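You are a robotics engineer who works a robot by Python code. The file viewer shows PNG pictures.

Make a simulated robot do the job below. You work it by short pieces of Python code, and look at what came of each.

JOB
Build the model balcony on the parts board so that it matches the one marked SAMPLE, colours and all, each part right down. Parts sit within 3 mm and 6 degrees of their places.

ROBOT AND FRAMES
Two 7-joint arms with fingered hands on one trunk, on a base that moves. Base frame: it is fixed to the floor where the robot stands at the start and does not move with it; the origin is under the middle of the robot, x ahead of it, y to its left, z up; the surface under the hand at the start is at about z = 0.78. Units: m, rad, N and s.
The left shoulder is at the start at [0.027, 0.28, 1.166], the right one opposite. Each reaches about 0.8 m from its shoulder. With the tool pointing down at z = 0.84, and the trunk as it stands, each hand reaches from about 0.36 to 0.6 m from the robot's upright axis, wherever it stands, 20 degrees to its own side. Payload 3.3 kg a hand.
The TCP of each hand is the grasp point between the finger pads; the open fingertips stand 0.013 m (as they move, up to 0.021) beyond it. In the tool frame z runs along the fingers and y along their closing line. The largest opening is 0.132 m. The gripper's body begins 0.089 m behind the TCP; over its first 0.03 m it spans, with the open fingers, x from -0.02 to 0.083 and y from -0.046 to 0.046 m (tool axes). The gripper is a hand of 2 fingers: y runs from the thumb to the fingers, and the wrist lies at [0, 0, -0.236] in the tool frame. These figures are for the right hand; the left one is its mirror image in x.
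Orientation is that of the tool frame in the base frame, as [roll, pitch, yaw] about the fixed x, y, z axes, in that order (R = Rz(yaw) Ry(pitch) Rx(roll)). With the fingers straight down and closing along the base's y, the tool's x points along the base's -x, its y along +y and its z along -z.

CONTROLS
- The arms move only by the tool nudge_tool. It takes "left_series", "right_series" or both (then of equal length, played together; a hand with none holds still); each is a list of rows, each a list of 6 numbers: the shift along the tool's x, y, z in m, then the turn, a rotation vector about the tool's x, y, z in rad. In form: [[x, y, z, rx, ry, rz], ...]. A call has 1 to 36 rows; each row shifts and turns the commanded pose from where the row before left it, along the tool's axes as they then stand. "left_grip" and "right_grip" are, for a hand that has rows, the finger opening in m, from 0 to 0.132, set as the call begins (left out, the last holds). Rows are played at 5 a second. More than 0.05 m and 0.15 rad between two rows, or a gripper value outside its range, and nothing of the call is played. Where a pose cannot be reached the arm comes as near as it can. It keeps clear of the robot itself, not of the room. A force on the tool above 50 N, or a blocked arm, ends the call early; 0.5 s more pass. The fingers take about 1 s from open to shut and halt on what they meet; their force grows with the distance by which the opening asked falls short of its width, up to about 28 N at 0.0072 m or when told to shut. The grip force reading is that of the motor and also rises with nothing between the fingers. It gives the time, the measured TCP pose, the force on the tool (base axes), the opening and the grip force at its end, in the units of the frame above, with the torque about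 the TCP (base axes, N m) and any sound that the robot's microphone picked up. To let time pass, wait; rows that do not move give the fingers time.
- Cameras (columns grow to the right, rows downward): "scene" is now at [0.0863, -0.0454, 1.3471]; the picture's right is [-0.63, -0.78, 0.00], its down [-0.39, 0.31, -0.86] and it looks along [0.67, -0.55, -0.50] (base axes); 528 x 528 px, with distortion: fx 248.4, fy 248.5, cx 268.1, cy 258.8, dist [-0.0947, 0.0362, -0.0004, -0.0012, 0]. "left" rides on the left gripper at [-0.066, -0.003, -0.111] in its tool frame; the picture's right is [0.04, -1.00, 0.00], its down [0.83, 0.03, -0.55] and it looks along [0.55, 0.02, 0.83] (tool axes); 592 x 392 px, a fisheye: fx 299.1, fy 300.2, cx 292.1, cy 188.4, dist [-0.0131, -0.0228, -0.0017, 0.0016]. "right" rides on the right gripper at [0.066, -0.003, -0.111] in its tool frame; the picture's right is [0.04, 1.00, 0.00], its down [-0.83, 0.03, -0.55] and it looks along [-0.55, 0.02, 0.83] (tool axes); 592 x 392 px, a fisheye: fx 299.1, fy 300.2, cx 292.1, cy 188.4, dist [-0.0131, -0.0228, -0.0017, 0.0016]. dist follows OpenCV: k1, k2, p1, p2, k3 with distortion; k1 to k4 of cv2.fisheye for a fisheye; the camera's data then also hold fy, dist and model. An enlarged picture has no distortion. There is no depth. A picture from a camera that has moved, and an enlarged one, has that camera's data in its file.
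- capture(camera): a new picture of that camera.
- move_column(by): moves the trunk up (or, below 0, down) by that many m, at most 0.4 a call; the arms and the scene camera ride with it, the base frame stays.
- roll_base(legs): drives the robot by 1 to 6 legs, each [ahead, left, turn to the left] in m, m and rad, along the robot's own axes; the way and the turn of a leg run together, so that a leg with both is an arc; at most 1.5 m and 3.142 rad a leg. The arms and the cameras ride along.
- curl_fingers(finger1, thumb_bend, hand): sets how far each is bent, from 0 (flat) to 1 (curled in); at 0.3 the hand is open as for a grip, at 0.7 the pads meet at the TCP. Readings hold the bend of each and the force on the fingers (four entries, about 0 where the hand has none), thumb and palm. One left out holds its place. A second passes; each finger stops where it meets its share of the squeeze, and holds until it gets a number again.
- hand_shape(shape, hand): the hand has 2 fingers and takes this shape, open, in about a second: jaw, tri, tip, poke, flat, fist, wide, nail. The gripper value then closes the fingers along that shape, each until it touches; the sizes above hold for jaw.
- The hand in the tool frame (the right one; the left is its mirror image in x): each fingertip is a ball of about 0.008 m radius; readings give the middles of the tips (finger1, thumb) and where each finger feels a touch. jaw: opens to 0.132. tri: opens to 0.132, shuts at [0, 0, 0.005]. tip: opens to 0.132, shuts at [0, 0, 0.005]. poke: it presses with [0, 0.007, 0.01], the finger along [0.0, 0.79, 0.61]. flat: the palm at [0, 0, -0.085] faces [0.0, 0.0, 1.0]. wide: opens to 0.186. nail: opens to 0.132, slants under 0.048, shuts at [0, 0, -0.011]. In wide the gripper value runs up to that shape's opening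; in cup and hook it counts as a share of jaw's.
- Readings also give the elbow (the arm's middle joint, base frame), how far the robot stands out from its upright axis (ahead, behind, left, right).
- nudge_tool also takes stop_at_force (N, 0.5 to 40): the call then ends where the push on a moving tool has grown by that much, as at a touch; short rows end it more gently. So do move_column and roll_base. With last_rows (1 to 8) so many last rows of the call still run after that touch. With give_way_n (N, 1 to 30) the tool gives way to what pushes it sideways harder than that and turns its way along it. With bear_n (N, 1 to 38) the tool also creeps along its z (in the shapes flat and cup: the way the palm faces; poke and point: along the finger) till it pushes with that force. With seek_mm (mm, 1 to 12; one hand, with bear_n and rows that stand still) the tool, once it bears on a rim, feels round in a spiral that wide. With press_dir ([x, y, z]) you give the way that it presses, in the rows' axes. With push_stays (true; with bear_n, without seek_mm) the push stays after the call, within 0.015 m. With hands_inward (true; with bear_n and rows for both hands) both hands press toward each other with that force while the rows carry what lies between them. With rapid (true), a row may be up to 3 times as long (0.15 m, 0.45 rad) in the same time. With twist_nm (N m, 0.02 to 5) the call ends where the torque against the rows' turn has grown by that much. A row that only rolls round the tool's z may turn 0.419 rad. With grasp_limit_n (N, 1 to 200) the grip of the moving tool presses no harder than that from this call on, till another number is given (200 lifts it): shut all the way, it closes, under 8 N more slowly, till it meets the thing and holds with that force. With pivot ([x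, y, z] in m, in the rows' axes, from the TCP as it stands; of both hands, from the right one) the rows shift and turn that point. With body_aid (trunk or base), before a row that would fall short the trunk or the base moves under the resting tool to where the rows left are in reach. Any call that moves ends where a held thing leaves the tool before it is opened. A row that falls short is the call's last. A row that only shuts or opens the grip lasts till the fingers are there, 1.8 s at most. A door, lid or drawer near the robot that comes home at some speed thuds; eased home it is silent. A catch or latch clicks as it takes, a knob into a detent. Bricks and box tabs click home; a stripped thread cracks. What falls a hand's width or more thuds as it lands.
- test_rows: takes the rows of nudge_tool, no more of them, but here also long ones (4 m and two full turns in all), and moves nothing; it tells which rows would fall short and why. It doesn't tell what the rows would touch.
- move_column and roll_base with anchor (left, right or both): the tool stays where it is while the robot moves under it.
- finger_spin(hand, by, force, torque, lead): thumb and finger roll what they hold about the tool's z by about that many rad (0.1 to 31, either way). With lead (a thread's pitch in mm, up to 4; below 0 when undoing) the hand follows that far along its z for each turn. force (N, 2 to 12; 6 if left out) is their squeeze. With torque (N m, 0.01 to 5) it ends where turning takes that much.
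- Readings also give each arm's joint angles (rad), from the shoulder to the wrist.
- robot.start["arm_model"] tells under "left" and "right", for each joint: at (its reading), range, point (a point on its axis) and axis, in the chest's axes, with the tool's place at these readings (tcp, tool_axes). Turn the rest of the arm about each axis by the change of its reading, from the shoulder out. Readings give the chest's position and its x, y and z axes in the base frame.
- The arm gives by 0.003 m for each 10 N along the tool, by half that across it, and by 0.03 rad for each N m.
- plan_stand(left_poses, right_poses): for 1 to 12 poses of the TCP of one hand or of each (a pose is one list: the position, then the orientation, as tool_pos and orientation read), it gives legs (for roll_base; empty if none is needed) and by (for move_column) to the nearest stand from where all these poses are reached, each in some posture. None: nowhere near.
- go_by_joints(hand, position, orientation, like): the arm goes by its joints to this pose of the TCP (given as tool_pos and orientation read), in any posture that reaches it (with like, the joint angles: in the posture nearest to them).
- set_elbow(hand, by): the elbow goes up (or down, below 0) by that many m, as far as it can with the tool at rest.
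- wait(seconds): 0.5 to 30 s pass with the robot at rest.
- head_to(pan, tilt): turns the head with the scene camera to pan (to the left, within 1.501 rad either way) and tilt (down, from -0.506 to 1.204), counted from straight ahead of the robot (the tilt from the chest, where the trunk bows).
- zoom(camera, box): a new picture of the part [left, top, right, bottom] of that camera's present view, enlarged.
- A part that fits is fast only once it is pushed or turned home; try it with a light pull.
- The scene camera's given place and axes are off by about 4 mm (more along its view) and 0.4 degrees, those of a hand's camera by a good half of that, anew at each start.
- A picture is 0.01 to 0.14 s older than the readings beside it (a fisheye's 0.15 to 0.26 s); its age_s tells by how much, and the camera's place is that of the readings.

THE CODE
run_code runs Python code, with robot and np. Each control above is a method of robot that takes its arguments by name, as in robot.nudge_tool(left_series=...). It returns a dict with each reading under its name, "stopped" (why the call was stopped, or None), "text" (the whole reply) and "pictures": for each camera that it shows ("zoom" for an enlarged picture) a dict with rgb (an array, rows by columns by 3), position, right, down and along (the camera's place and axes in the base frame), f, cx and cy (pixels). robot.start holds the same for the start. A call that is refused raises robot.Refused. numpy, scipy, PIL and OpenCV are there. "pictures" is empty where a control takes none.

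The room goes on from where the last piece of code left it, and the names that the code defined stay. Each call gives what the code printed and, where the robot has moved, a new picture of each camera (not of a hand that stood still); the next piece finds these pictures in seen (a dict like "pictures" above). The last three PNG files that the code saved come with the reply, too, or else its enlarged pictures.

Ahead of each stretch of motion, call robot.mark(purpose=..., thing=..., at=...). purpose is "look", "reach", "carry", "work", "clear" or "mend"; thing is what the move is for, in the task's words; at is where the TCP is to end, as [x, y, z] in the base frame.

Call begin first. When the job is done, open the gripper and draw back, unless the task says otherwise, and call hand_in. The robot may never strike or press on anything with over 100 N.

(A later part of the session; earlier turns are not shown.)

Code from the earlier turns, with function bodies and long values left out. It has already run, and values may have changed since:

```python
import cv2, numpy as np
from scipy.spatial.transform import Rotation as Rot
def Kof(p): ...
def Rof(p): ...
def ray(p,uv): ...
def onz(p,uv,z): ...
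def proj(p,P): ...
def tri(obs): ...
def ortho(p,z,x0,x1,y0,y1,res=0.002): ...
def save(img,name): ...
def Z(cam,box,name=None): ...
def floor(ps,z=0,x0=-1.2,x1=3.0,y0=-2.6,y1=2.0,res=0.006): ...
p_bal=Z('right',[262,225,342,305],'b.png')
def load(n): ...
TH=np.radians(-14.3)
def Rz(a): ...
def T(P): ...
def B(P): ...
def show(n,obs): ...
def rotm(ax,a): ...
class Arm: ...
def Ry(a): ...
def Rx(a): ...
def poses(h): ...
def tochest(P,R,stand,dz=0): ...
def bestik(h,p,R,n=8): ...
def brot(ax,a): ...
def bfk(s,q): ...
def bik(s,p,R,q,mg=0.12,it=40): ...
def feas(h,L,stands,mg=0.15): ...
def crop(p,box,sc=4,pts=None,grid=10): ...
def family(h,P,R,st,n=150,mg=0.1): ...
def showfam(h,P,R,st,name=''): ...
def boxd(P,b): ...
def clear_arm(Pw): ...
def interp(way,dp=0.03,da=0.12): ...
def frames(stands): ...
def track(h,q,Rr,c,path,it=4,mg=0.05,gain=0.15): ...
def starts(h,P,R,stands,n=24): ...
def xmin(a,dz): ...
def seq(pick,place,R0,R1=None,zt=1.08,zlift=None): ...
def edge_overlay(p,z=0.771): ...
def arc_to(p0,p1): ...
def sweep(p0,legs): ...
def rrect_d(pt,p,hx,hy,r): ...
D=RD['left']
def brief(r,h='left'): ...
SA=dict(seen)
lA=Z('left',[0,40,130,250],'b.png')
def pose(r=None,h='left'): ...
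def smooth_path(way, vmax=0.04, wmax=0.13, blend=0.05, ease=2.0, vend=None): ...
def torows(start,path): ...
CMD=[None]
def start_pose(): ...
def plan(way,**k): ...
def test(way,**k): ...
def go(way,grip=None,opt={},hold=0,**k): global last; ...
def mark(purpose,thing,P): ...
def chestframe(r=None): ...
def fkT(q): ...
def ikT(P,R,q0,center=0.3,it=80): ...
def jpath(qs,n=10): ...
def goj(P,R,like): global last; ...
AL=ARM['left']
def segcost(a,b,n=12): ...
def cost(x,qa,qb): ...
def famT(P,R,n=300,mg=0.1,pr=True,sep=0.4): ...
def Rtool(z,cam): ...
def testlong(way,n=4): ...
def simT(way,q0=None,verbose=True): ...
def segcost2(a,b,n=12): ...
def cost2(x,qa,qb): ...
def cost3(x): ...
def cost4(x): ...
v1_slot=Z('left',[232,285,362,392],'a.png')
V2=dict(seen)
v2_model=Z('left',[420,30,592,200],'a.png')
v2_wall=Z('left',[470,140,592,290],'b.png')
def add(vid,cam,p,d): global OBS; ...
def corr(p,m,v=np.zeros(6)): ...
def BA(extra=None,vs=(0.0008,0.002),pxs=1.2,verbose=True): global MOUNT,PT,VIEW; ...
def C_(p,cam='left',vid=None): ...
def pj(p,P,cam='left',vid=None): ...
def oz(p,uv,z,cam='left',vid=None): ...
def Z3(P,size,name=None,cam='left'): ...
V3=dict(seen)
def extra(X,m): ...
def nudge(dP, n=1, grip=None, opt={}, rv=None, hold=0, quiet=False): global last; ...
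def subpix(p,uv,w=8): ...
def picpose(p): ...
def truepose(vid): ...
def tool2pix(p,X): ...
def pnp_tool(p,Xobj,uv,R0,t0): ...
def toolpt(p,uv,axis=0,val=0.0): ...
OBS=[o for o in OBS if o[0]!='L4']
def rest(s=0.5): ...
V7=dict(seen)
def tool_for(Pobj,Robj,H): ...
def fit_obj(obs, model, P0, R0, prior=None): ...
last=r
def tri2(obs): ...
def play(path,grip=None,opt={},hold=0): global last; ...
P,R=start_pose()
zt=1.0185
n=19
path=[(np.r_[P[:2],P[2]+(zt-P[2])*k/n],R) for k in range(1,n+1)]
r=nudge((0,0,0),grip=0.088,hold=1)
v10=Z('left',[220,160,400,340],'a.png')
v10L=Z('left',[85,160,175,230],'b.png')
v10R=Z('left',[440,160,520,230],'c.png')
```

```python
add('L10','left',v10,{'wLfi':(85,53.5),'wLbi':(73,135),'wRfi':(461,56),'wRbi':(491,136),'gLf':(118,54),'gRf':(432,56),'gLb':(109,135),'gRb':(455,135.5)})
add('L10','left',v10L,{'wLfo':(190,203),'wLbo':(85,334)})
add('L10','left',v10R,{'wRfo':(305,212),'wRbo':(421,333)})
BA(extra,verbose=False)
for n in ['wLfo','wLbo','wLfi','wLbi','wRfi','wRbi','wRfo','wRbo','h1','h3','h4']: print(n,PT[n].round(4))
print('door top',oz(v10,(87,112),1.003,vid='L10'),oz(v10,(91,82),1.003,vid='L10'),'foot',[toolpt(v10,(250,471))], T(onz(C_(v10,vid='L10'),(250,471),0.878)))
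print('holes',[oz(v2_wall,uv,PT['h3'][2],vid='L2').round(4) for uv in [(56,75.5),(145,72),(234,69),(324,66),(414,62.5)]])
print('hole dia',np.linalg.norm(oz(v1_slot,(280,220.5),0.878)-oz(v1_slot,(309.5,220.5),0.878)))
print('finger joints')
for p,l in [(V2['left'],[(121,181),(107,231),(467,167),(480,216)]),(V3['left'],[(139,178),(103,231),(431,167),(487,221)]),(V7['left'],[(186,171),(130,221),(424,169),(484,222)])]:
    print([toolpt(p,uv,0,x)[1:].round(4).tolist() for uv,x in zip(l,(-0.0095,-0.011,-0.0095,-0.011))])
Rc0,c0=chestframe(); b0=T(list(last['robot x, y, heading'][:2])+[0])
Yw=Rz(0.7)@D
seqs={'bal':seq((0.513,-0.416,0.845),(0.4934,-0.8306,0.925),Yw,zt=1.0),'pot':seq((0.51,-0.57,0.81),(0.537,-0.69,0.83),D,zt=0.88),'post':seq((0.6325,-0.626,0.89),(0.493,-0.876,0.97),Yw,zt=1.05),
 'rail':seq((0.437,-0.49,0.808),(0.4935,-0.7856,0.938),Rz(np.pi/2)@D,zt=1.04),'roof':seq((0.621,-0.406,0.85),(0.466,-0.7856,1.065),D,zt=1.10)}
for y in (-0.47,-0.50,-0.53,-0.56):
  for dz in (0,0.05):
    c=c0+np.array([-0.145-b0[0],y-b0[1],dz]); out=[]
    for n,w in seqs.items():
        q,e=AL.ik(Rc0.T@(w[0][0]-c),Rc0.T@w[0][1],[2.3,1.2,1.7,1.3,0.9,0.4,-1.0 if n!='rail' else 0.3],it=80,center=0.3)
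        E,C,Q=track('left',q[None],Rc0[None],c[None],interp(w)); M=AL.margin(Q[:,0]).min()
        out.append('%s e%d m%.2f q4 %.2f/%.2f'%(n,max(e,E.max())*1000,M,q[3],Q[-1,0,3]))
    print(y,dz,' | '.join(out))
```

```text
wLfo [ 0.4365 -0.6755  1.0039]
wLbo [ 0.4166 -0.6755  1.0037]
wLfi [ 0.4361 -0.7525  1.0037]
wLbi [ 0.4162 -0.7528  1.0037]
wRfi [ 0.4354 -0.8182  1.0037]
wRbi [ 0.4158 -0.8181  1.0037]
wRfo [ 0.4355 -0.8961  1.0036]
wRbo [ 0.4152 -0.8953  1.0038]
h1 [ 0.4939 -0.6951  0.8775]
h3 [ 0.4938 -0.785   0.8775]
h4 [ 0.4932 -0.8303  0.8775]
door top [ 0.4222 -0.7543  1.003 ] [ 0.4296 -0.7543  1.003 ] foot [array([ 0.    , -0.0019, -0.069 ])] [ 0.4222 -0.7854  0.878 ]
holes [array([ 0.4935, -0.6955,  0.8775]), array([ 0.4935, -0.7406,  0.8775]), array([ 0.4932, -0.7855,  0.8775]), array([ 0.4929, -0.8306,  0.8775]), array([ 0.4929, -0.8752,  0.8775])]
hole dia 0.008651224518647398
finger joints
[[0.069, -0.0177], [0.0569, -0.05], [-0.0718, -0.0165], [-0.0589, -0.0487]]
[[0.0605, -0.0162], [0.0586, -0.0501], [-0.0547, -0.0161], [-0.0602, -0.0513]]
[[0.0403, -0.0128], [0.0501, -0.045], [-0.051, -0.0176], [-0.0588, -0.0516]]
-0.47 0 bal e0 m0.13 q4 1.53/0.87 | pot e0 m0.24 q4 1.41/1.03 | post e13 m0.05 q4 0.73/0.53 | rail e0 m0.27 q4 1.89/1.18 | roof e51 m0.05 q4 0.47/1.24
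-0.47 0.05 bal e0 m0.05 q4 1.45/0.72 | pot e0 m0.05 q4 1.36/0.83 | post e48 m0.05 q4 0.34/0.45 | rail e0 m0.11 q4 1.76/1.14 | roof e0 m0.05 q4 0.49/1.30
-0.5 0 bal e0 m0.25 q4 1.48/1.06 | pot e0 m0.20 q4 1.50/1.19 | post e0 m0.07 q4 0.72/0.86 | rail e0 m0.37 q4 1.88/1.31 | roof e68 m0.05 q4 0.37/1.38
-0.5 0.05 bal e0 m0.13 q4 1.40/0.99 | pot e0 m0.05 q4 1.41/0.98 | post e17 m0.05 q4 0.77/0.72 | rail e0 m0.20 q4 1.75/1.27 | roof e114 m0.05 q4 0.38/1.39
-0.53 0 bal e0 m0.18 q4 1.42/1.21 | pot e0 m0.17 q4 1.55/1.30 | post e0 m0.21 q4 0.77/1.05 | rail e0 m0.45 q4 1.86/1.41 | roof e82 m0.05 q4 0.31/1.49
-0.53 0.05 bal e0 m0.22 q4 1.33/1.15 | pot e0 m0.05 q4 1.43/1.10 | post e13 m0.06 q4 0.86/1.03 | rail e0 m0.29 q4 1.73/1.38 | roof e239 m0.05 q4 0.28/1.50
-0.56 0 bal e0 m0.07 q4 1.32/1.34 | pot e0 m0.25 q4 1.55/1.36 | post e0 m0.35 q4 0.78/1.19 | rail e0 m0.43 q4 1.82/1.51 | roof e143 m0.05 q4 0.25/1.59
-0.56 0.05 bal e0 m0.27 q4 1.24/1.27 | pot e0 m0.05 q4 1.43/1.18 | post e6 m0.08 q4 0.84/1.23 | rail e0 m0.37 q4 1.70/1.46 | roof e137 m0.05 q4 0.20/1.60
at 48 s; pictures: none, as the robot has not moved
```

```python
TR=Ry(-0.35)@D
seqs['roof']=seq((0.621,-0.406,0.85),(0.466,-0.7856,1.065),TR,zt=1.10)
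seqs['postA']=seq((0.6323,-0.576,0.89),(0.4935,-0.6955,0.97),Yw,zt=1.05)
cands=[(x,y,a,dz) for x in (-0.14,) for a in (-0.09,0,0.09) for y in (-0.51,-0.54,-0.57) for dz in (-0.07,-0.035,0)]
Rs=np.array([Rz(a-0.015)@Rc0 for x,y,a,dz in cands]); cs=np.array([np.array([x,y,dz])+Rz(a-0.015)@(c0-np.r_[b0[:2],0]) for x,y,a,dz in cands])
outs=[[] for _ in cands]
for n,w in seqs.items():
    q0=[]
    for Rr,c in zip(Rs,cs):
        q,e=AL.ik(Rr.T@(w[0][0]-c),Rr.T@w[0][1],[2.3,1.2,1.7,1.3,0.9,0.4,-1.0 if n!='rail' else 0.3],it=50,center=0.3); q0.append(q)
    E,C,Q=track('left',np.array(q0),Rs,cs,interp(w)); M=AL.margin(Q).min(2)
    for k in range(len(cands)): outs[k].append('%s %3d %.2f/%.2f/%.2f'%(n,E[:,k].max()*1000,M[0,k],M[:,k].min(),M[-1,k]))
for c_,o in zip(cands,outs): print(c_,' | '.join(o))
```

```text
(-0.14, -0.51, -0.09, -0.07) bal   0 0.05/0.05/0.55 | pot   0 0.51/0.40/0.62 | post   5 0.15/0.05/0.43 | rail   0 0.41/0.27/0.57 | roof   0 0.14/0.05/0.46 | postA  13 0.05/0.05/0.43
(-0.14, -0.51, -0.09, -0.035) bal   0 0.14/0.05/0.48 | pot   0 0.63/0.48/0.48 | post   0 0.31/0.08/0.42 | rail   0 0.51/0.33/0.60 | roof   0 0.28/0.05/0.46 | postA   7 0.05/0.05/0.47
(-0.14, -0.51, -0.09, 0) bal   0 0.26/0.05/0.42 | pot   0 0.71/0.29/0.29 | post   0 0.50/0.22/0.38 | rail   0 0.61/0.40/0.55 | roof   0 0.42/0.08/0.48 | postA   2 0.12/0.05/0.51
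(-0.14, -0.54, -0.09, -0.07) bal   8 0.05/0.05/0.59 | pot   0 0.46/0.34/0.66 | post  10 0.05/0.05/0.55 | rail   0 0.34/0.19/0.56 | roof  51 0.08/0.05/0.44 | postA  18 0.05/0.05/0.41
(-0.14, -0.54, -0.09, -0.035) bal   3 0.05/0.05/0.56 | pot   0 0.58/0.42/0.55 | post   4 0.14/0.05/0.54 | rail   0 0.43/0.24/0.58 | roof   7 0.22/0.05/0.46 | postA  12 0.05/0.05/0.44
(-0.14, -0.54, -0.09, 0) bal   4 0.19/0.05/0.47 | pot   0 0.72/0.38/0.38 | post   0 0.34/0.07/0.50 | rail   0 0.56/0.32/0.62 | roof   0 0.36/0.05/0.47 | postA   8 0.05/0.05/0.48
(-0.14, -0.57, -0.09, -0.07) bal  24 0.05/0.05/0.57 | pot   0 0.40/0.26/0.63 | post  15 0.05/0.05/0.49 | rail   0 0.25/0.08/0.55 | roof 619 0.06/0.05/0.05 | postA  53 0.05/0.05/0.40
(-0.14, -0.57, -0.09, -0.035) bal 718 0.05/0.05/0.05 | pot   0 0.51/0.34/0.63 | post   9 0.05/0.05/0.52 | rail   0 0.35/0.15/0.57 | roof 556 0.19/0.05/0.05 | postA  19 0.05/0.05/0.44
(-0.14, -0.57, -0.09, 0) bal 778 0.14/0.05/0.05 | pot   0 0.65/0.46/0.47 | post   5 0.05/0.05/0.55 | rail   0 0.48/0.22/0.60 | roof   2 0.31/0.05/0.41 | postA 104 0.13/0.05/0.05
(-0.14, -0.51, 0, -0.07) bal   0 0.25/0.14/0.42 | pot   0 0.56/0.47/0.50 | post   0 0.46/0.19/0.24 | rail   0 0.46/0.39/0.57 | roof   0 0.29/0.10/0.41 | postA   0 0.31/0.10/0.48
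(-0.14, -0.51, 0, -0.035) bal   0 0.31/0.15/0.38 | pot   0 0.66/0.37/0.37 | post   0 0.59/0.23/0.23 | rail   0 0.51/0.43/0.51 | roof   0 0.40/0.17/0.42 | postA   0 0.48/0.24/0.50
(-0.14, -0.51, 0, 0) bal   0 0.42/0.22/0.32 | pot   0 0.52/0.17/0.17 | post   0 0.48/0.17/0.17 | rail   0 0.57/0.43/0.43 | roof   0 0.53/0.26/0.43 | postA   0 0.58/0.36/0.56
(-0.14, -0.54, 0, -0.07) bal   0 0.15/0.05/0.51 | pot   0 0.55/0.44/0.56 | post   0 0.38/0.16/0.40 | rail   0 0.45/0.33/0.57 | roof   0 0.20/0.05/0.41 | postA   3 0.19/0.05/0.47
(-0.14, -0.54, 0, -0.035) bal   0 0.22/0.05/0.46 | pot   0 0.66/0.42/0.42 | post   0 0.52/0.30/0.38 | rail   0 0.54/0.39/0.59 | roof   0 0.32/0.06/0.42 | postA   0 0.37/0.12/0.48
(-0.14, -0.54, 0, 0) bal   0 0.33/0.12/0.40 | pot   0 0.62/0.23/0.23 | post   0 0.61/0.31/0.31 | rail   0 0.60/0.46/0.51 | roof   0 0.46/0.15/0.44 | postA   0 0.49/0.27/0.51
(-0.14, -0.57, 0, -0.07) bal   0 0.05/0.05/0.59 | pot   0 0.51/0.39/0.63 | post   0 0.28/0.07/0.52 | rail   0 0.39/0.25/0.56 | roof   1 0.11/0.05/0.42 | postA   9 0.05/0.05/0.44
(-0.14, -0.57, 0, -0.035) bal   0 0.11/0.05/0.52 | pot   0 0.63/0.48/0.49 | post   0 0.44/0.20/0.50 | rail   0 0.49/0.30/0.59 | roof   1 0.25/0.05/0.44 | postA   3 0.16/0.05/0.47
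(-0.14, -0.57, 0, 0) bal   0 0.25/0.05/0.45 | pot   0 0.71/0.31/0.31 | post   0 0.57/0.34/0.44 | rail   0 0.62/0.38/0.58 | roof   0 0.39/0.05/0.46 | postA   0 0.31/0.08/0.48
(-0.14, -0.51, 0.09, -0.07) bal   0 0.38/0.28/0.29 | pot   0 0.54/0.41/0.41 | post   8 0.51/0.05/0.05 | rail   0 0.44/0.39/0.44 | roof   0 0.42/0.27/0.35 | postA   0 0.53/0.33/0.52
(-0.14, -0.51, 0.09, -0.035) bal   0 0.45/0.26/0.26 | pot   0 0.55/0.33/0.33 | post   3 0.40/0.05/0.06 | rail   0 0.49/0.39/0.39 | roof   0 0.52/0.33/0.35 | postA   0 0.61/0.44/0.56
(-0.14, -0.51, 0.09, 0) bal   0 0.56/0.20/0.20 | pot   0 0.48/0.26/0.26 | post   0 0.23/0.05/0.05 | rail   0 0.55/0.30/0.30 | roof   0 0.67/0.35/0.35 | postA   0 0.45/0.45/0.58
(-0.14, -0.54, 0.09, -0.07) bal   0 0.32/0.21/0.39 | pot   0 0.56/0.46/0.46 | post   0 0.58/0.15/0.22 | rail   0 0.46/0.41/0.52 | roof   0 0.34/0.18/0.34 | postA   0 0.46/0.25/0.50
(-0.14, -0.54, 0.09, -0.035) bal   0 0.38/0.23/0.35 | pot   0 0.61/0.35/0.35 | post   0 0.53/0.19/0.22 | rail   0 0.51/0.42/0.47 | roof   0 0.45/0.24/0.34 | postA   0 0.56/0.38/0.53
(-0.14, -0.54, 0.09, 0) bal   0 0.49/0.29/0.29 | pot   0 0.46/0.23/0.23 | post   0 0.37/0.19/0.19 | rail   0 0.56/0.38/0.38 | roof   0 0.59/0.33/0.35 | postA   0 0.57/0.48/0.62
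(-0.14, -0.57, 0.09, -0.07) bal   0 0.23/0.11/0.47 | pot   0 0.56/0.47/0.51 | post   0 0.51/0.31/0.36 | rail   0 0.49/0.38/0.58 | roof   0 0.26/0.07/0.34 | postA   0 0.37/0.16/0.48
(-0.14, -0.57, 0.09, -0.035) bal   0 0.30/0.13/0.42 | pot   0 0.66/0.38/0.38 | post   0 0.60/0.34/0.34 | rail   0 0.54/0.42/0.54 | roof   0 0.37/0.14/0.35 | postA   0 0.49/0.30/0.50
(-0.14, -0.57, 0.09, 0) bal   0 0.41/0.20/0.37 | pot   0 0.53/0.20/0.20 | post   0 0.49/0.28/0.28 | rail   0 0.60/0.45/0.46 | roof   0 0.51/0.22/0.36 | postA   0 0.62/0.41/0.57
at 48 s; pictures: none, as the robot has not moved
```

```python
P,R=start_pose(); rv=Rot.from_matrix(D@R.T).as_rotvec()
Ri_=lambda u: Rot.from_rotvec(rv*u).as_matrix()@R
W=[(P+np.array([0.005,0,0.05]),Ri_(0.08)),((0.455,-0.75,1.10),Ri_(0.45)),((0.47,-0.60,1.07),D)]
E,C,Q=simT(W,verbose=False); print(E.max(),C.min(),Q[:,1].round(2),Q[-1].round(2))
test(W,vmax=0.035,wmax=0.11,blend=0.03)
```

```text
1.1805655957804154e-07 0.09727106462267622 [-0.2  -0.2  -0.19 -0.18 -0.17 -0.14 -0.1  -0.05  0.01  0.1   0.2   0.31  0.43  0.57] [ 2.27  0.57  1.56  1.37  1.32  0.64 -0.45]
16 rows: every row is in reach
left fingertips at the last pose, as now bent (base frame): [[0.678, -0.492, 1.065], [0.652, -0.594, 1.065]]
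at 48 s; pictures: scene
```

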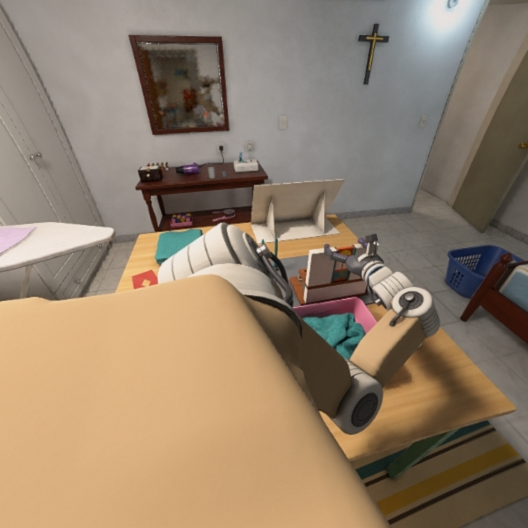

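```python
e1=oz(lA,(358,48),0.775); e2=oz(lA,(449,520),0.775); e3=oz(SA['left'],(217,200),0.775); print(e1,e2,e3, 'column left face',oz(SA['left'],(251,165),0.82))
mark('clear','door',(0.47,-0.60,1.07))
r=go(W,vmax=0.035,wmax=0.11,blend=0.03)
edge=min(e1[0],e2[0],e3[0])
if r['stopped'] is None and 'leant' not in r['text']:
    bx=min(-0.143,edge-0.111-0.025); print('bx',bx)
    pb=np.r_[T(list(r['robot x, y, heading'][:2])+[0])[:2],r['robot x, y, heading'][2]-TH]
    leg_=arc_to(pb,(bx,-0.535,np.radians(-88.5))); print(leg_)
    mark('reach','red baluster',(0.51,-0.72,1.07))
    r=robot.roll_base(legs=[[float(v) for v in leg_]]); last=r; CMD[0]=None; brief(r)
```

```text
[-0.0173 -1.0728  0.775 ] [-0.0081 -0.3389  0.775 ] [-0.0054 -0.3463  0.775 ] column left face [-0.1061 -0.4628  0.82  ]
t 51.6 stopped None | T [ 0.4698 -0.6025  1.0697] F [0.1, 0.6, 0.7] tq [-0.01, 0.03, 0.01] w 0.0875 gf 0.0
   q [2.21, 0.553, 1.515, 1.349, 1.405, 0.583, -0.405] elbow [ 0.274 -0.614  1.374] base [-0.1856 -0.4078] -89.12
   err mm [-0.2 -2.5 -0.3] rot mrad [4.6 1.  5. ] rows 16
    ["left joints allow a turn about the tool's z of: [2.443, -4.189]", 'stops so far: 1']
bx -0.15326271632201513
[0.1278605380514117, 0.029716270020173324, 0.010801528949829109]
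t 53.7 stopped None | T [ 0.5047 -0.7215  1.069 ] F [0.3, 1.0, 0.0] tq [0.0, 0.01, 0.01] w 0.0874 gf 0.1
   q [2.211, 0.557, 1.489, 1.382, 1.41, 0.565, -0.443] elbow [ 0.31  -0.729  1.372] base [-0.1563 -0.5361] -88.43
at 54 s; pictures: scene, right, left
```

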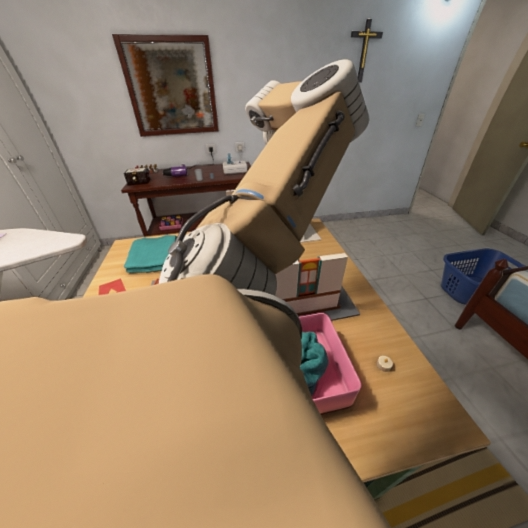

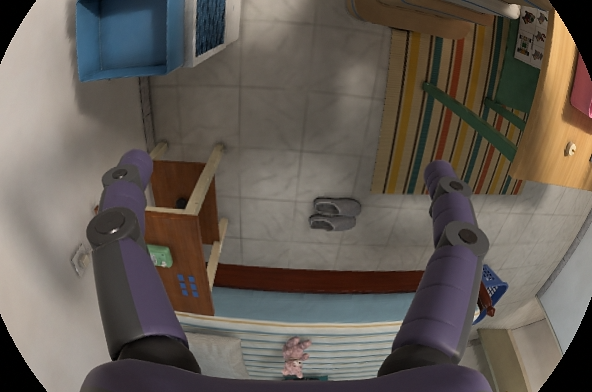

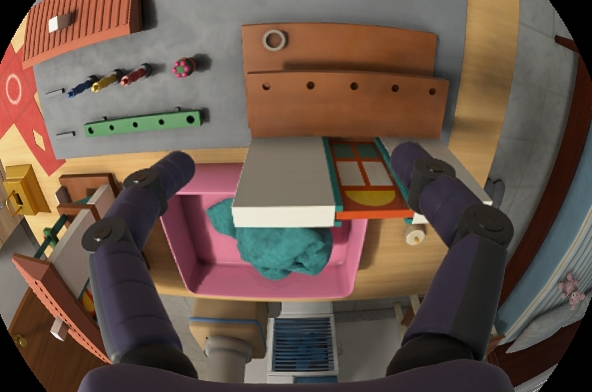

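```python
V11=dict(seen)
v11=Z('left',[240,10,455,150],'a.png')
v11b=Z('left',[60,40,215,145],'b.png')
v11s=Z('left',[10,170,160,370],'c.png')
v11w=Z('left',[225,120,425,240])
```

```text
at 54 s; pictures: a.png, b.png, c.png
```

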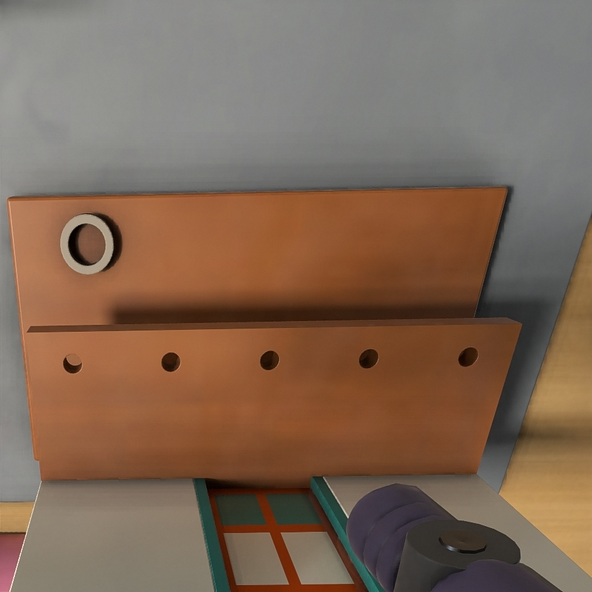

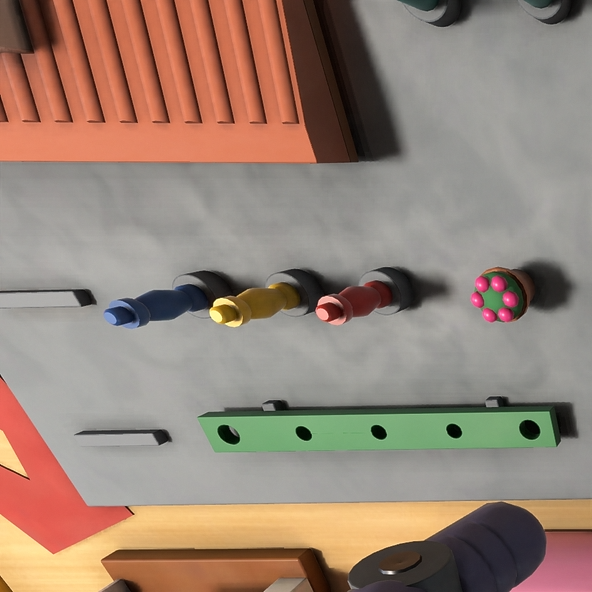

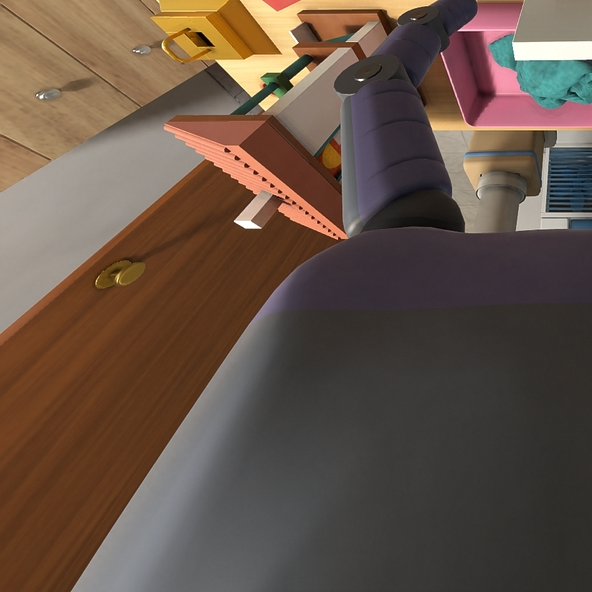

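```python
add('L11','left',v11,{'h1':(72,363),'h2':(170.5,362),'h3':(269,360),'h4':(368.5,358),'h5':(468,356),'flFL':(27.5,332),'flFR':(522,324),'baseFL':(8,198),'baseFR':(507,187),'ring':(87,243.5)})
add('L2','left',v2_model,{'ring':(210.5,438)})
OBS=[o for o in OBS if (o[0],o[3]) not in [('L2','baseFL'),('L2','flFL')]]
add('L11','left',v11b,{'bB':(111,316),'bY':(217,315),'bR':(323.5,314),'r1':(229,434),'r2':(304,433),'r3':(378.5,432),'r4':(454,431),'r5':(529.5,429.5),'rfBR':(316,163)})
BA(extra)
for n in ['h1','h2','h3','h4','h5','ring','bB','bY','bR','r1','r3','r5','postA','postB','flFL','flFR']: print(n,PT[n].round(4))
seen_now={'left':V11['left']}
zb=Z3(PT['bR']-np.array([0,0,0.03]),0.09); zp=Z3((0.511,-0.575,0.81),0.08)
def axis_marks(p,xy,zs,vid=None,cam='left',sc=1):
    im=cv2.resize(p['rgb'],None,fx=sc,fy=sc,interpolation=cv2.INTER_CUBIC)
    for z in zs:
        u,v=pj(p,np.r_[xy,z],cam,vid)*sc; cv2.circle(im,(int(u),int(v)),2,(0,255,255),-1); cv2.putText(im,'%d'%round(z*1000),(int(u)+4,int(v)-4),0,0.35,(255,255,255),1)
    return im
save(axis_marks(zb,PT['bR'][:2],np.arange(0.787,0.86,0.01),'L11',sc=1),'a.png')
save(axis_marks(p_bal,PT['bY'][:2],np.arange(0.787,0.86,0.01),'R0','right',sc=2)[380:920,400:900],'b.png')
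save(zp['rgb'],'c.png')
```

```text
rms px 0.6929760448051089 extra rms 0.28898340606097833
left [ 0.4  0.8  3.3 -3.6  2.2  1.2]
right [ 0.6 -1.1  1.2 -3.2  2.5  1.4]
scene [-4.2  0.7 -4.7  6.8  3.2  9.9]
   H0 [-0.3 -0.1  0.1 -0.1 -0.4  0.5]
   H1 [-0.  -0.  -0.3  0.2  0.5 -0.6]
   H2 [ 0.   0.1  0.1  0.3 -0.1  0.9]
   H8 [ 0.1  0.1 -0.1  0.1  0.2 -0.2]
   L0 [-0.1 -0.3  0.2  0.5 -2.  -0.6]
   L1 [ 0.5  1.2 -0.2  0.4 -1.9 -0.1]
   L10 [-0.1 -0.8  0.1  0.   1.3 -0.4]
   L11 [ 1.   0.4 -0.  -1.2  0.7 -0. ]
   L2 [-1.1 -0.7  0.7  1.8  1.   1.5]
   L3 [-0.5  0.6 -1.8 -0.8  0.1  0.9]
   L5 [0.3 0.4 0.5 0.5 0.6 0.4]
   L8 [ 0.  -0.5  0.3 -1.9  0.3 -1.3]
   R0 [ 0.1 -0.1  0.1 -0.6  0.5  0.3]
bad []
h1 [ 0.4939 -0.6945  0.8778]
h2 [ 0.4936 -0.7397  0.8778]
h3 [ 0.4936 -0.7846  0.8778]
h4 [ 0.4931 -0.8298  0.8777]
h5 [ 0.4931 -0.8748  0.8777]
ring [ 0.536  -0.6998  0.8106]
bB [ 0.513  -0.4153  0.856 ]
bY [ 0.5122 -0.4656  0.8564]
bR [ 0.5116 -0.5152  0.8564]
r1 [ 0.4373 -0.3999  0.8067]
r3 [ 0.4368 -0.4898  0.8067]
r5 [ 0.4365 -0.5799  0.8067]
postA [ 0.632  -0.5754  0.9351]
postB [ 0.6322 -0.6256  0.935 ]
flFL [ 0.5078 -0.6751  0.8776]
flFR [ 0.5067 -0.8949  0.8777]
at 54 s; pictures: a.png, b.png, c.png
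```

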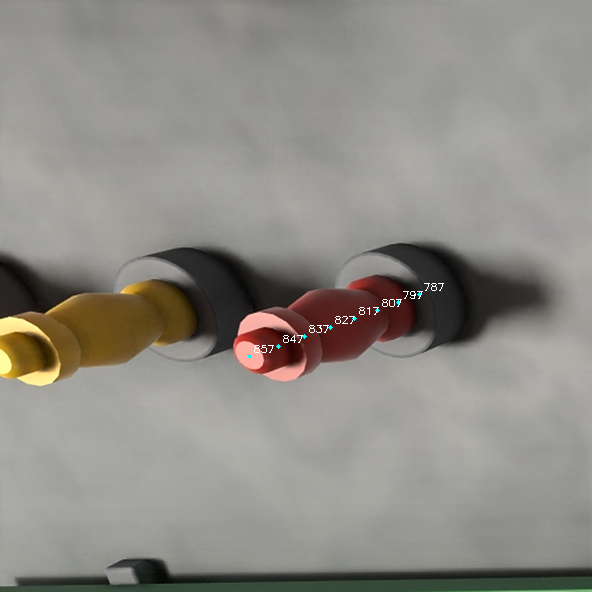

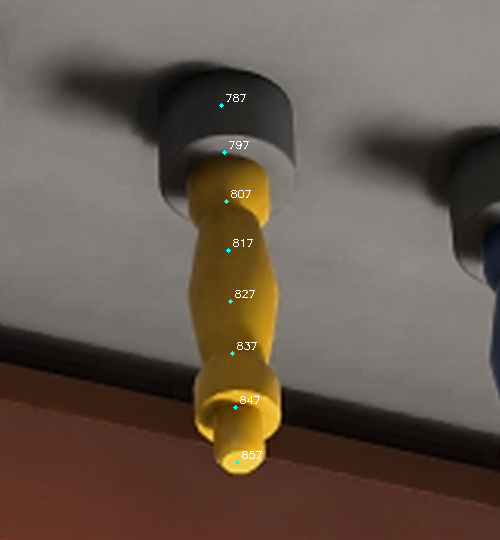

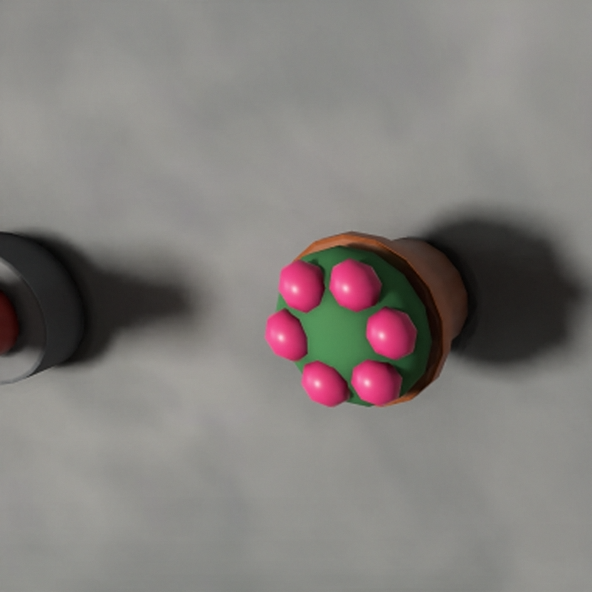

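```python
YB=Rz(0.65)@D
ZG=0.8505
Pg=np.r_[PT['bR'][:2],ZG]
W=[((0.512,-0.59,1.02),Rz(0.4)@D),(Pg+np.array([0,0,0.07]),YB),(Pg+np.array([0,0,0.03]),YB)]
E,C,Q=simT(W+[(Pg,YB)],verbose=False); print(E.max(),C.min(),Q[-1].round(2))
testlong(W+[(Pg,YB),(Pg+np.array([0,0,0.12]),YB),((0.5,-0.83,0.97),YB),((0.493,-0.83,0.928),YB)],n=4)
mark('reach','red baluster',Pg)
r=go(W,grip=0.032,vmax=0.04,blend=0.04); print(r['left_fingertips'])
```

```text
1.3871737413705293e-08 0.12544080740396069 [ 2.29  1.19  1.77  1.56  0.73  0.27 -0.64]
   every row is in reach
t 56.8 stopped None | T [ 0.5103 -0.5113  0.8823] F [-0.2, -0.5, -0.5] tq [0.01, -0.03, -0.01] w 0.0321 gf 0.0
   q [2.224, 1.11, 1.667, 1.606, 0.89, 0.251, -0.595] elbow [ 0.4   -0.626  1.294] base [-0.1564 -0.5359] -88.43
   err mm [-1.3  3.9  1.8] rot mrad [ 1.7 -1.2 -0.8] rows 10
    ["left joints allow a turn about the tool's z of: [2.618, -3.84]", 'stops so far: 1']
[[-0.0007, 0.0241, 0.0051], [-0.0006, -0.0236, 0.0045]]
at 57 s; pictures: scene, left
```

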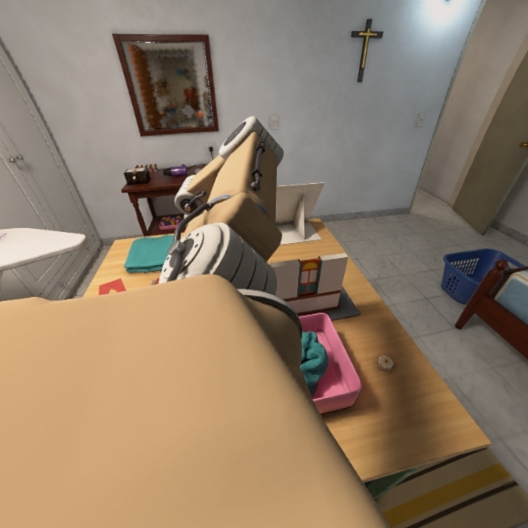

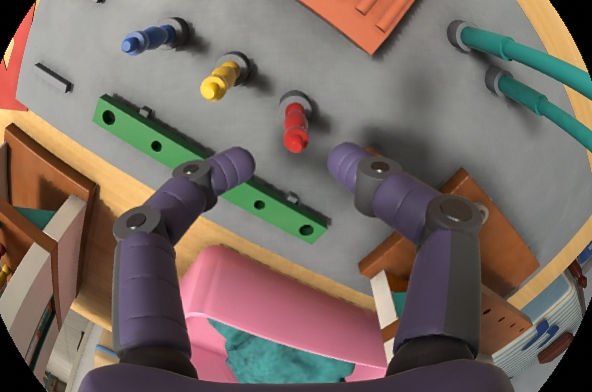

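```python
V12=dict(seen); seen_now={'left':V12['left']}
v12=Z('left',[245,80,345,180],'a.png')
v12w=Z('left',[90,10,350,260],'b.png')
v12p=Z('left',[430,0,592,160],'c.png')
print(picpose(v12)[0],[pj(v12,PT['bR']).round(1)],[pj(v12w,PT[n]).round(1) for n in ['bB','bY','bR','r1','r2','r4','r5']])
```

```text
[ 0.5112 -0.5113  0.8819] [array([308.8, 413.7])] [array([156.1, 150.2]), array([345.1, 275.6]), array([491.2, 371.3]), array([133.7, 302.5]), array([247.4, 364.1]), array([431.3, 463.9]), array([507.1, 504.6])]
at 57 s; pictures: a.png, b.png, c.png
```

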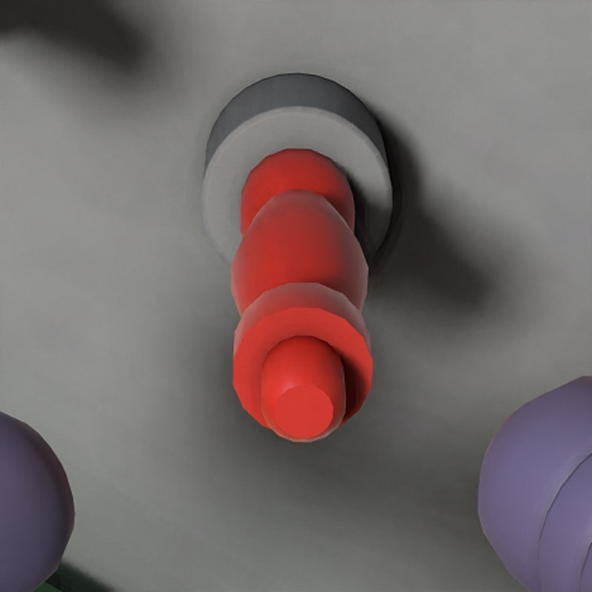

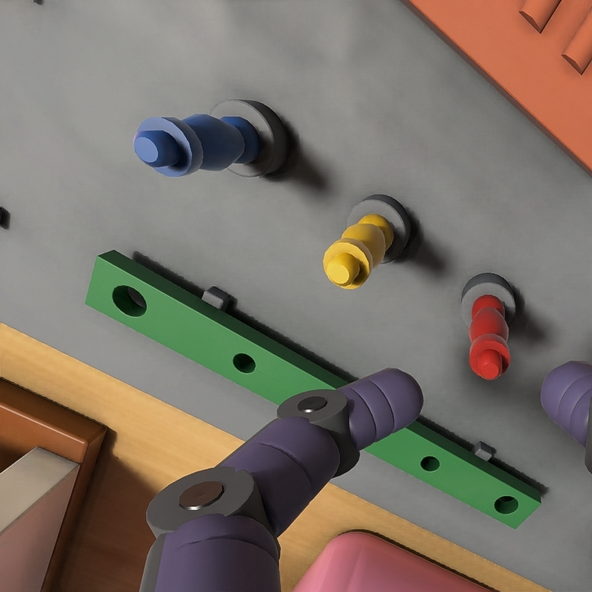

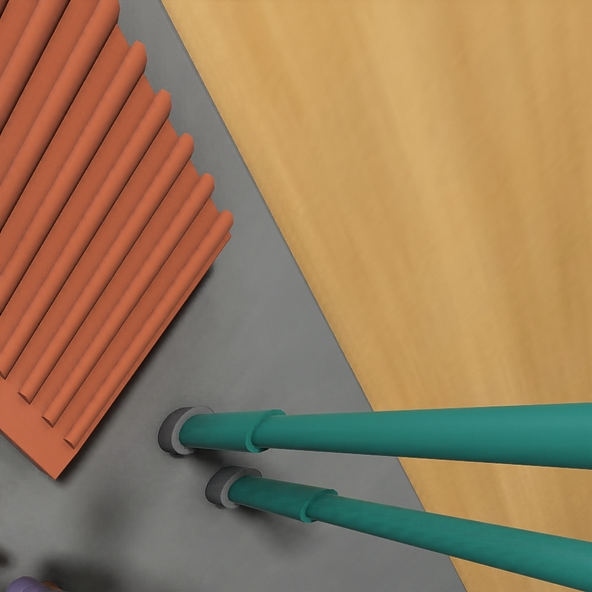

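```python
add('L12','left',v12,{'bR':(304.5,410.5)})
add('L12','left',v12w,{'bB':(147,150),'bY':(338.5,273),'r1':(129,300.5),'r2':(244.5,363),'r4':(430,463.5),'r5':(506.5,505)})
add('L12','left',v12p,{'rfBR':(58,476)})
BA(extra)
Pt,Rt=truepose('L12'); print('true',Pt,Rot.from_matrix(Rt@YB.T).as_rotvec(),'bR',PT['bR'],PT['bY'],PT['bB'])
def circ(p,C,rad,vid=None,cam='left',n=36):
    a=np.linspace(0,2*np.pi,n,endpoint=False); return pj(p,np.array(C)+rad*np.c_[np.cos(a),np.sin(a),0*a],cam,vid)
def draw(p,sets,sc=1.5):
    im=cv2.resize(p['rgb'],None,fx=sc,fy=sc,interpolation=cv2.INTER_CUBIC)
    for s_ in sets:
        for u,v in np.reshape(s_,(-1,2)):
            if abs(u)<5000 and abs(v)<5000: cv2.circle(im,(int(round((u+0.5)*sc-0.5)),int(round((v+0.5)*sc-0.5))),1,(0,255,255),-1)
    return im
xy=PT['bR'][:2]; zt=PT['bR'][2]
save(draw(v12,[circ(v12,np.r_[xy,zt-dz],rad,'L12') for dz,rad in [(0,0.0023),(0.008,0.006),(0.014,0.006),(0.057,0.006),(0.057,0.010),(0.069,0.010)]]),'a.png')
```

```text
rms px 0.7197906536630999 extra rms 0.2624591243079826
left [ 0.1  0.8  3.6 -3.7  1.8  1.1]
right [ 0.9 -1.1  1.3 -3.4  2.7  1.2]
scene [-4.3  0.9 -4.7  7.   2.8  9.8]
   H0 [-0.3 -0.   0.1 -0.2 -0.3  0.6]
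   H1 [-0.1 -0.  -0.3  0.3  0.5 -0.7]
   H2 [ 0.   0.   0.1  0.3 -0.1  0.9]
   H8 [ 0.1  0.1 -0.   0.1  0.2 -0.2]
   L0 [-0.  -0.4  0.1  0.8 -1.7 -0.5]
   L1 [ 0.4  1.2 -0.3  0.5 -2.1 -0.1]
   L10 [-0.2 -0.9 -0.   0.1  1.2 -0.5]
   L11 [ 0.9  0.4 -0.2 -0.8  0.8 -0.6]
   L12 [ 0.5 -0.3  1.3 -0.8 -0.6  1.3]
   L2 [-1.3 -0.6  0.5  1.9  1.3  1. ]
   L3 [-0.6  0.7 -2.1 -0.8  0.4  0.6]
   L5 [0.2 0.5 0.2 0.3 0.6 0.3]
   L8 [-0.1 -0.5  0.3 -1.8  0.2 -1.2]
   R0 [ 0.1 -0.1  0.1 -0.6  0.5  0.2]
bad [('L3', 'bB', [0.8, 3.0])]
true [ 0.5109 -0.512   0.8807] [-0.0003 -0.0012  0.0005] bR [ 0.5116 -0.5147  0.8566] [ 0.512  -0.4648  0.8566] [ 0.5125 -0.4149  0.8564]
at 57 s; pictures: a.png
```

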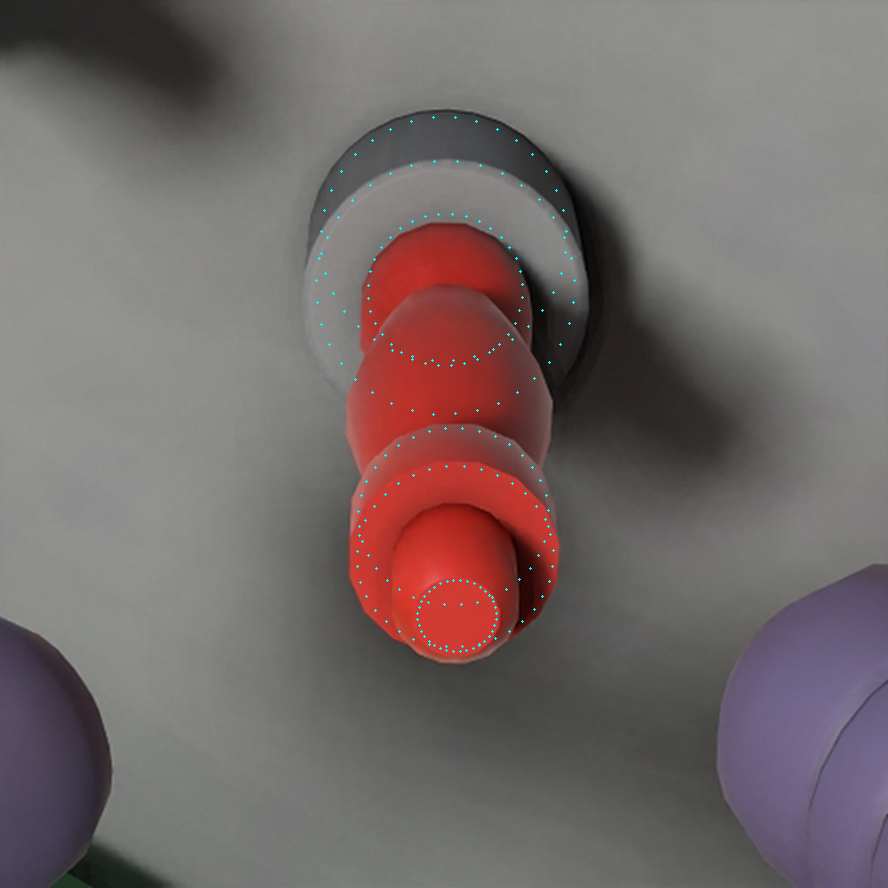

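```python
def rebase(vid):
    CMD[0]=truepose(vid)
def start_pose():
    m=pose()
    if CMD[0] is not None and np.linalg.norm(CMD[0][0]-m[0])<0.006 and Rot.from_matrix(CMD[0][1]@m[1].T).magnitude()<0.03: return CMD[0]
    return m
rebase('L12')
TIP=np.array([-0.0006,0,0.0048])
Pg=np.r_[PT['bR'][:2],PT['bR'][2]-0.011]-YB@TIP; print(Pg)
mark('reach','red baluster',Pg)
r=go([(Pg+np.array([0,0,0.012]),YB),(Pg,YB)],vmax=0.014,blend=0.0,ease=1.0,hold=1)
```

```text
[ 0.5111 -0.5151  0.8504]
t 58.0 stopped None | T [ 0.5125 -0.5154  0.8501] F [0.1, 0.1, 0.1] tq [0.0, -0.01, -0.01] w 0.0321 gf 0.1
   q [2.182, 1.168, 1.805, 1.559, 0.789, 0.237, -0.597] elbow [ 0.405 -0.619  1.277] base [-0.1563 -0.536 ] -88.43
   err mm [ 1.4 -0.3 -0.3] rot mrad [1.9 0.2 3.2] rows 5
    ["left joints allow a turn about the tool's z of: [2.618, -3.84]", 'stops so far: 1']
at 58 s; pictures: scene, left
```

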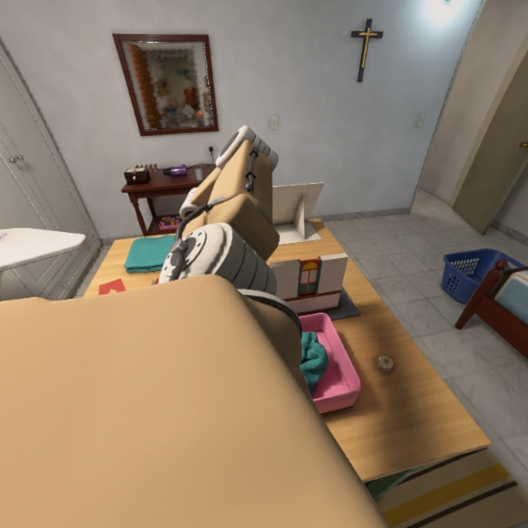

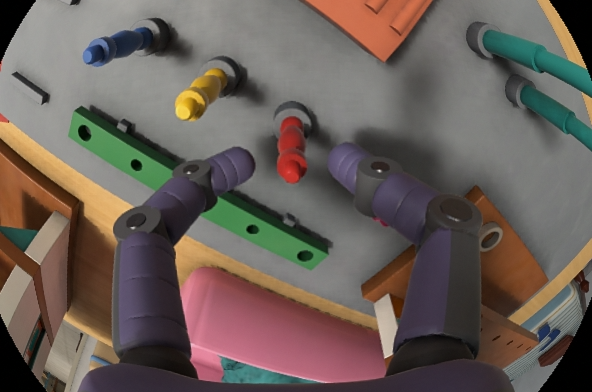

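```python
GB=[232,95,352,215]
v13=Z('left',GB,'a.png')
def tcirc(p,C,rad,n=36):
    a=np.linspace(0,2*np.pi,n,endpoint=False); return tool2pix(p,np.array(C)+rad*np.c_[np.cos(a),np.sin(a),0*a])
ztop=TIP[2]-0.011
save(draw(v13,[tcirc(v13,(TIP[0],0,ztop+dz),rad) for dz,rad in [(0,0.0023),(0.008,0.0065),(0.0536,0.011)]]),'a.png')
```

```text
at 58 s; pictures: a.png
```

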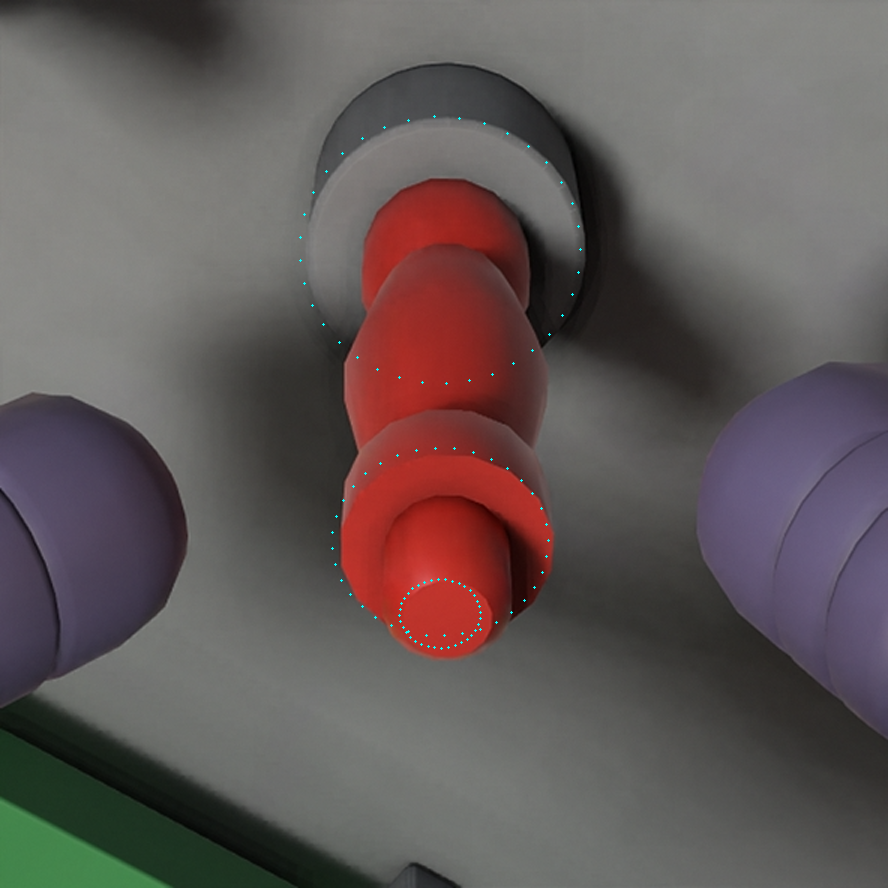

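```python
r=nudge((0,0,0),grip=0.008,hold=1); print(r['left_fingertips'],r['left_finger forces'],r.get('left_touch'),r.get('left_mean force'))
rest(0.3); v14=Z('left',GB); save(draw(v14,[tcirc(v14,(TIP[0],0,ztop+dz),rad) for dz,rad in [(0,0.0023),(0.008,0.0065),(0.0536,0.011)]]),'a.png')
```

```text
t 59.5 stopped None | T [ 0.5125 -0.5156  0.8503] F [0.8, 0.5, -0.2] tq [0.02, 0.0, -0.01] w 0.0125 gf 16.2
   q [2.182, 1.166, 1.805, 1.56, 0.789, 0.236, -0.597] elbow [ 0.405 -0.619  1.277] base [-0.1563 -0.536 ] -88.43
   moved mm [ 0.  -0.2  0.2]
    ['stops so far: 1']
[[0.0, 0.0112, 0.0045], [0.0002, -0.0128, 0.0036]] [15.1, 0.0, 0.0, 0.0, 14.8, 0.0] [[-0.0003, 0.0057, 0.0044], [0.0006, -0.0071, 0.0035]] [0.1, 0.13, -0.21]
at 60 s; pictures: scene, left, a.png
```

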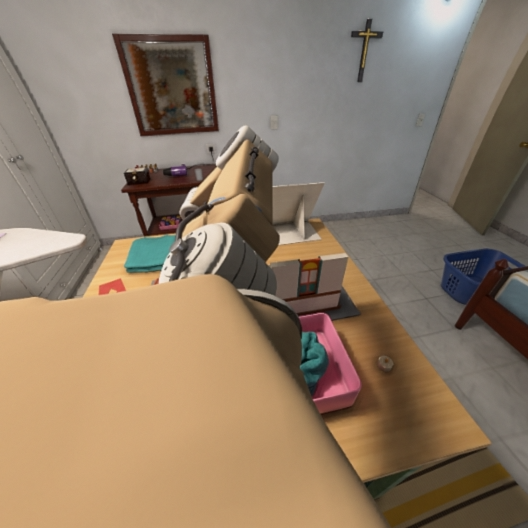

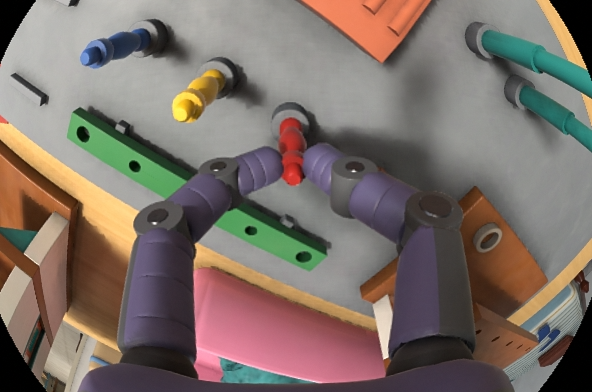

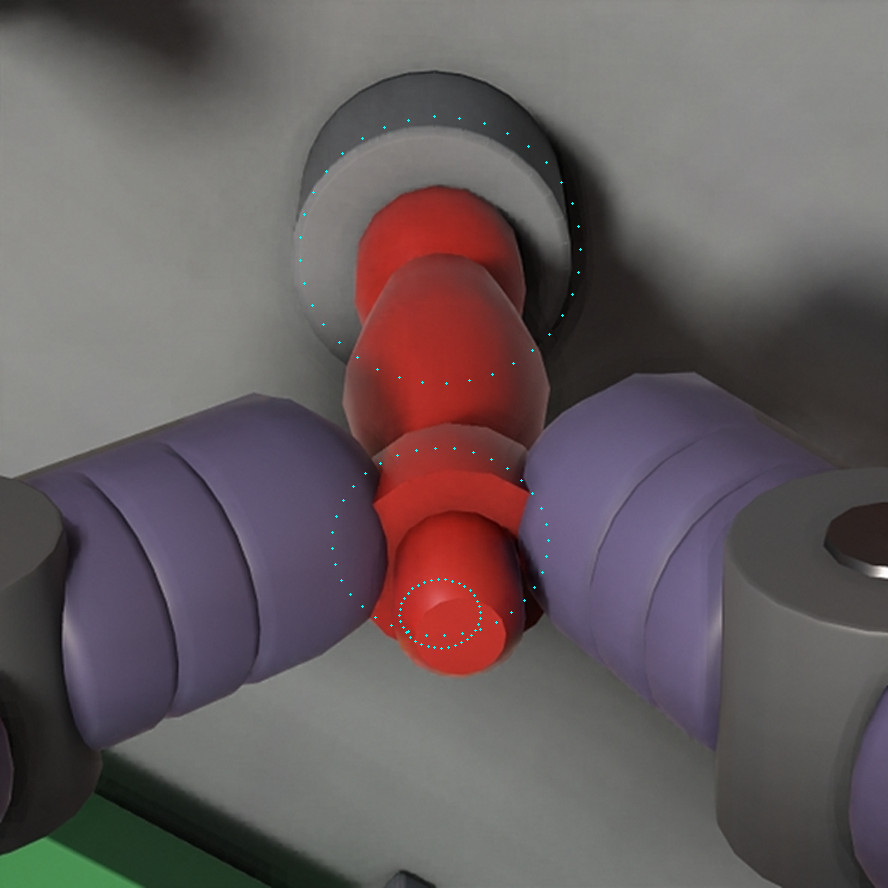

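```python
HZ=0.8777
P,R=start_pose(); h=PT['h4']
Pp=np.r_[h[:2],HZ+0.0614+0.009]
mark('carry','red baluster',np.r_[h[:2],HZ+0.0474])
r=go([(P+np.array([0,0,0.022]),R)],vmax=0.008,ease=1.0,opt=dict(stop_at_force=6))
if r['stopped'] is None:
    W=[(P+np.array([0,0,0.06]),YB),((0.506,-0.62,0.975),YB),((0.497,h[1]+0.02,0.972),YB),(Pp,YB)]
    r=go(W,vmax=0.035,blend=0.025,hold=1); print(r['left_fingertips'],r.get('left_touch'))
```

```text
t 60.8 stopped None | T [ 0.5112 -0.5154  0.8721] F [0.2, -0.5, 0.6] tq [-0.01, 0.01, 0.0] w 0.0118 gf 14.5
   q [2.204, 1.117, 1.721, 1.599, 0.855, 0.243, -0.59] elbow [ 0.403 -0.626  1.292] base [-0.1563 -0.536 ] -88.43
   err mm [ 0.1 -0.3 -0.3] rot mrad [ 0.3 -1.   3.2] rows 4
    ["left joints allow a turn about the tool's z of: [2.618, -3.84]", 'stops so far: 1']
t 63.8 stopped None | T [ 0.495  -0.8298  0.9494] F [-0.4, -0.2, 0.1] tq [0.03, 0.03, 0.0] w 0.0118 gf 14.8
   q [2.082, 0.602, 2.162, 1.251, 0.82, 0.641, 0.218] elbow [ 0.318 -0.75   1.328] base [-0.1563 -0.536 ] -88.43
   err mm [ 1.8 -0.6  1.3] rot mrad [1.9 0.2 3.2] rows 14
    ["left joints allow a turn about the tool's z of: [3.665, -3.142]", 'stops so far: 1']
[[0.0, 0.0112, 0.0045], [0.0008, -0.0118, 0.0034]] [[-0.0004, 0.0053, 0.0038], [0.0001, -0.0069, 0.0042]]
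at 64 s; pictures: scene, left
```

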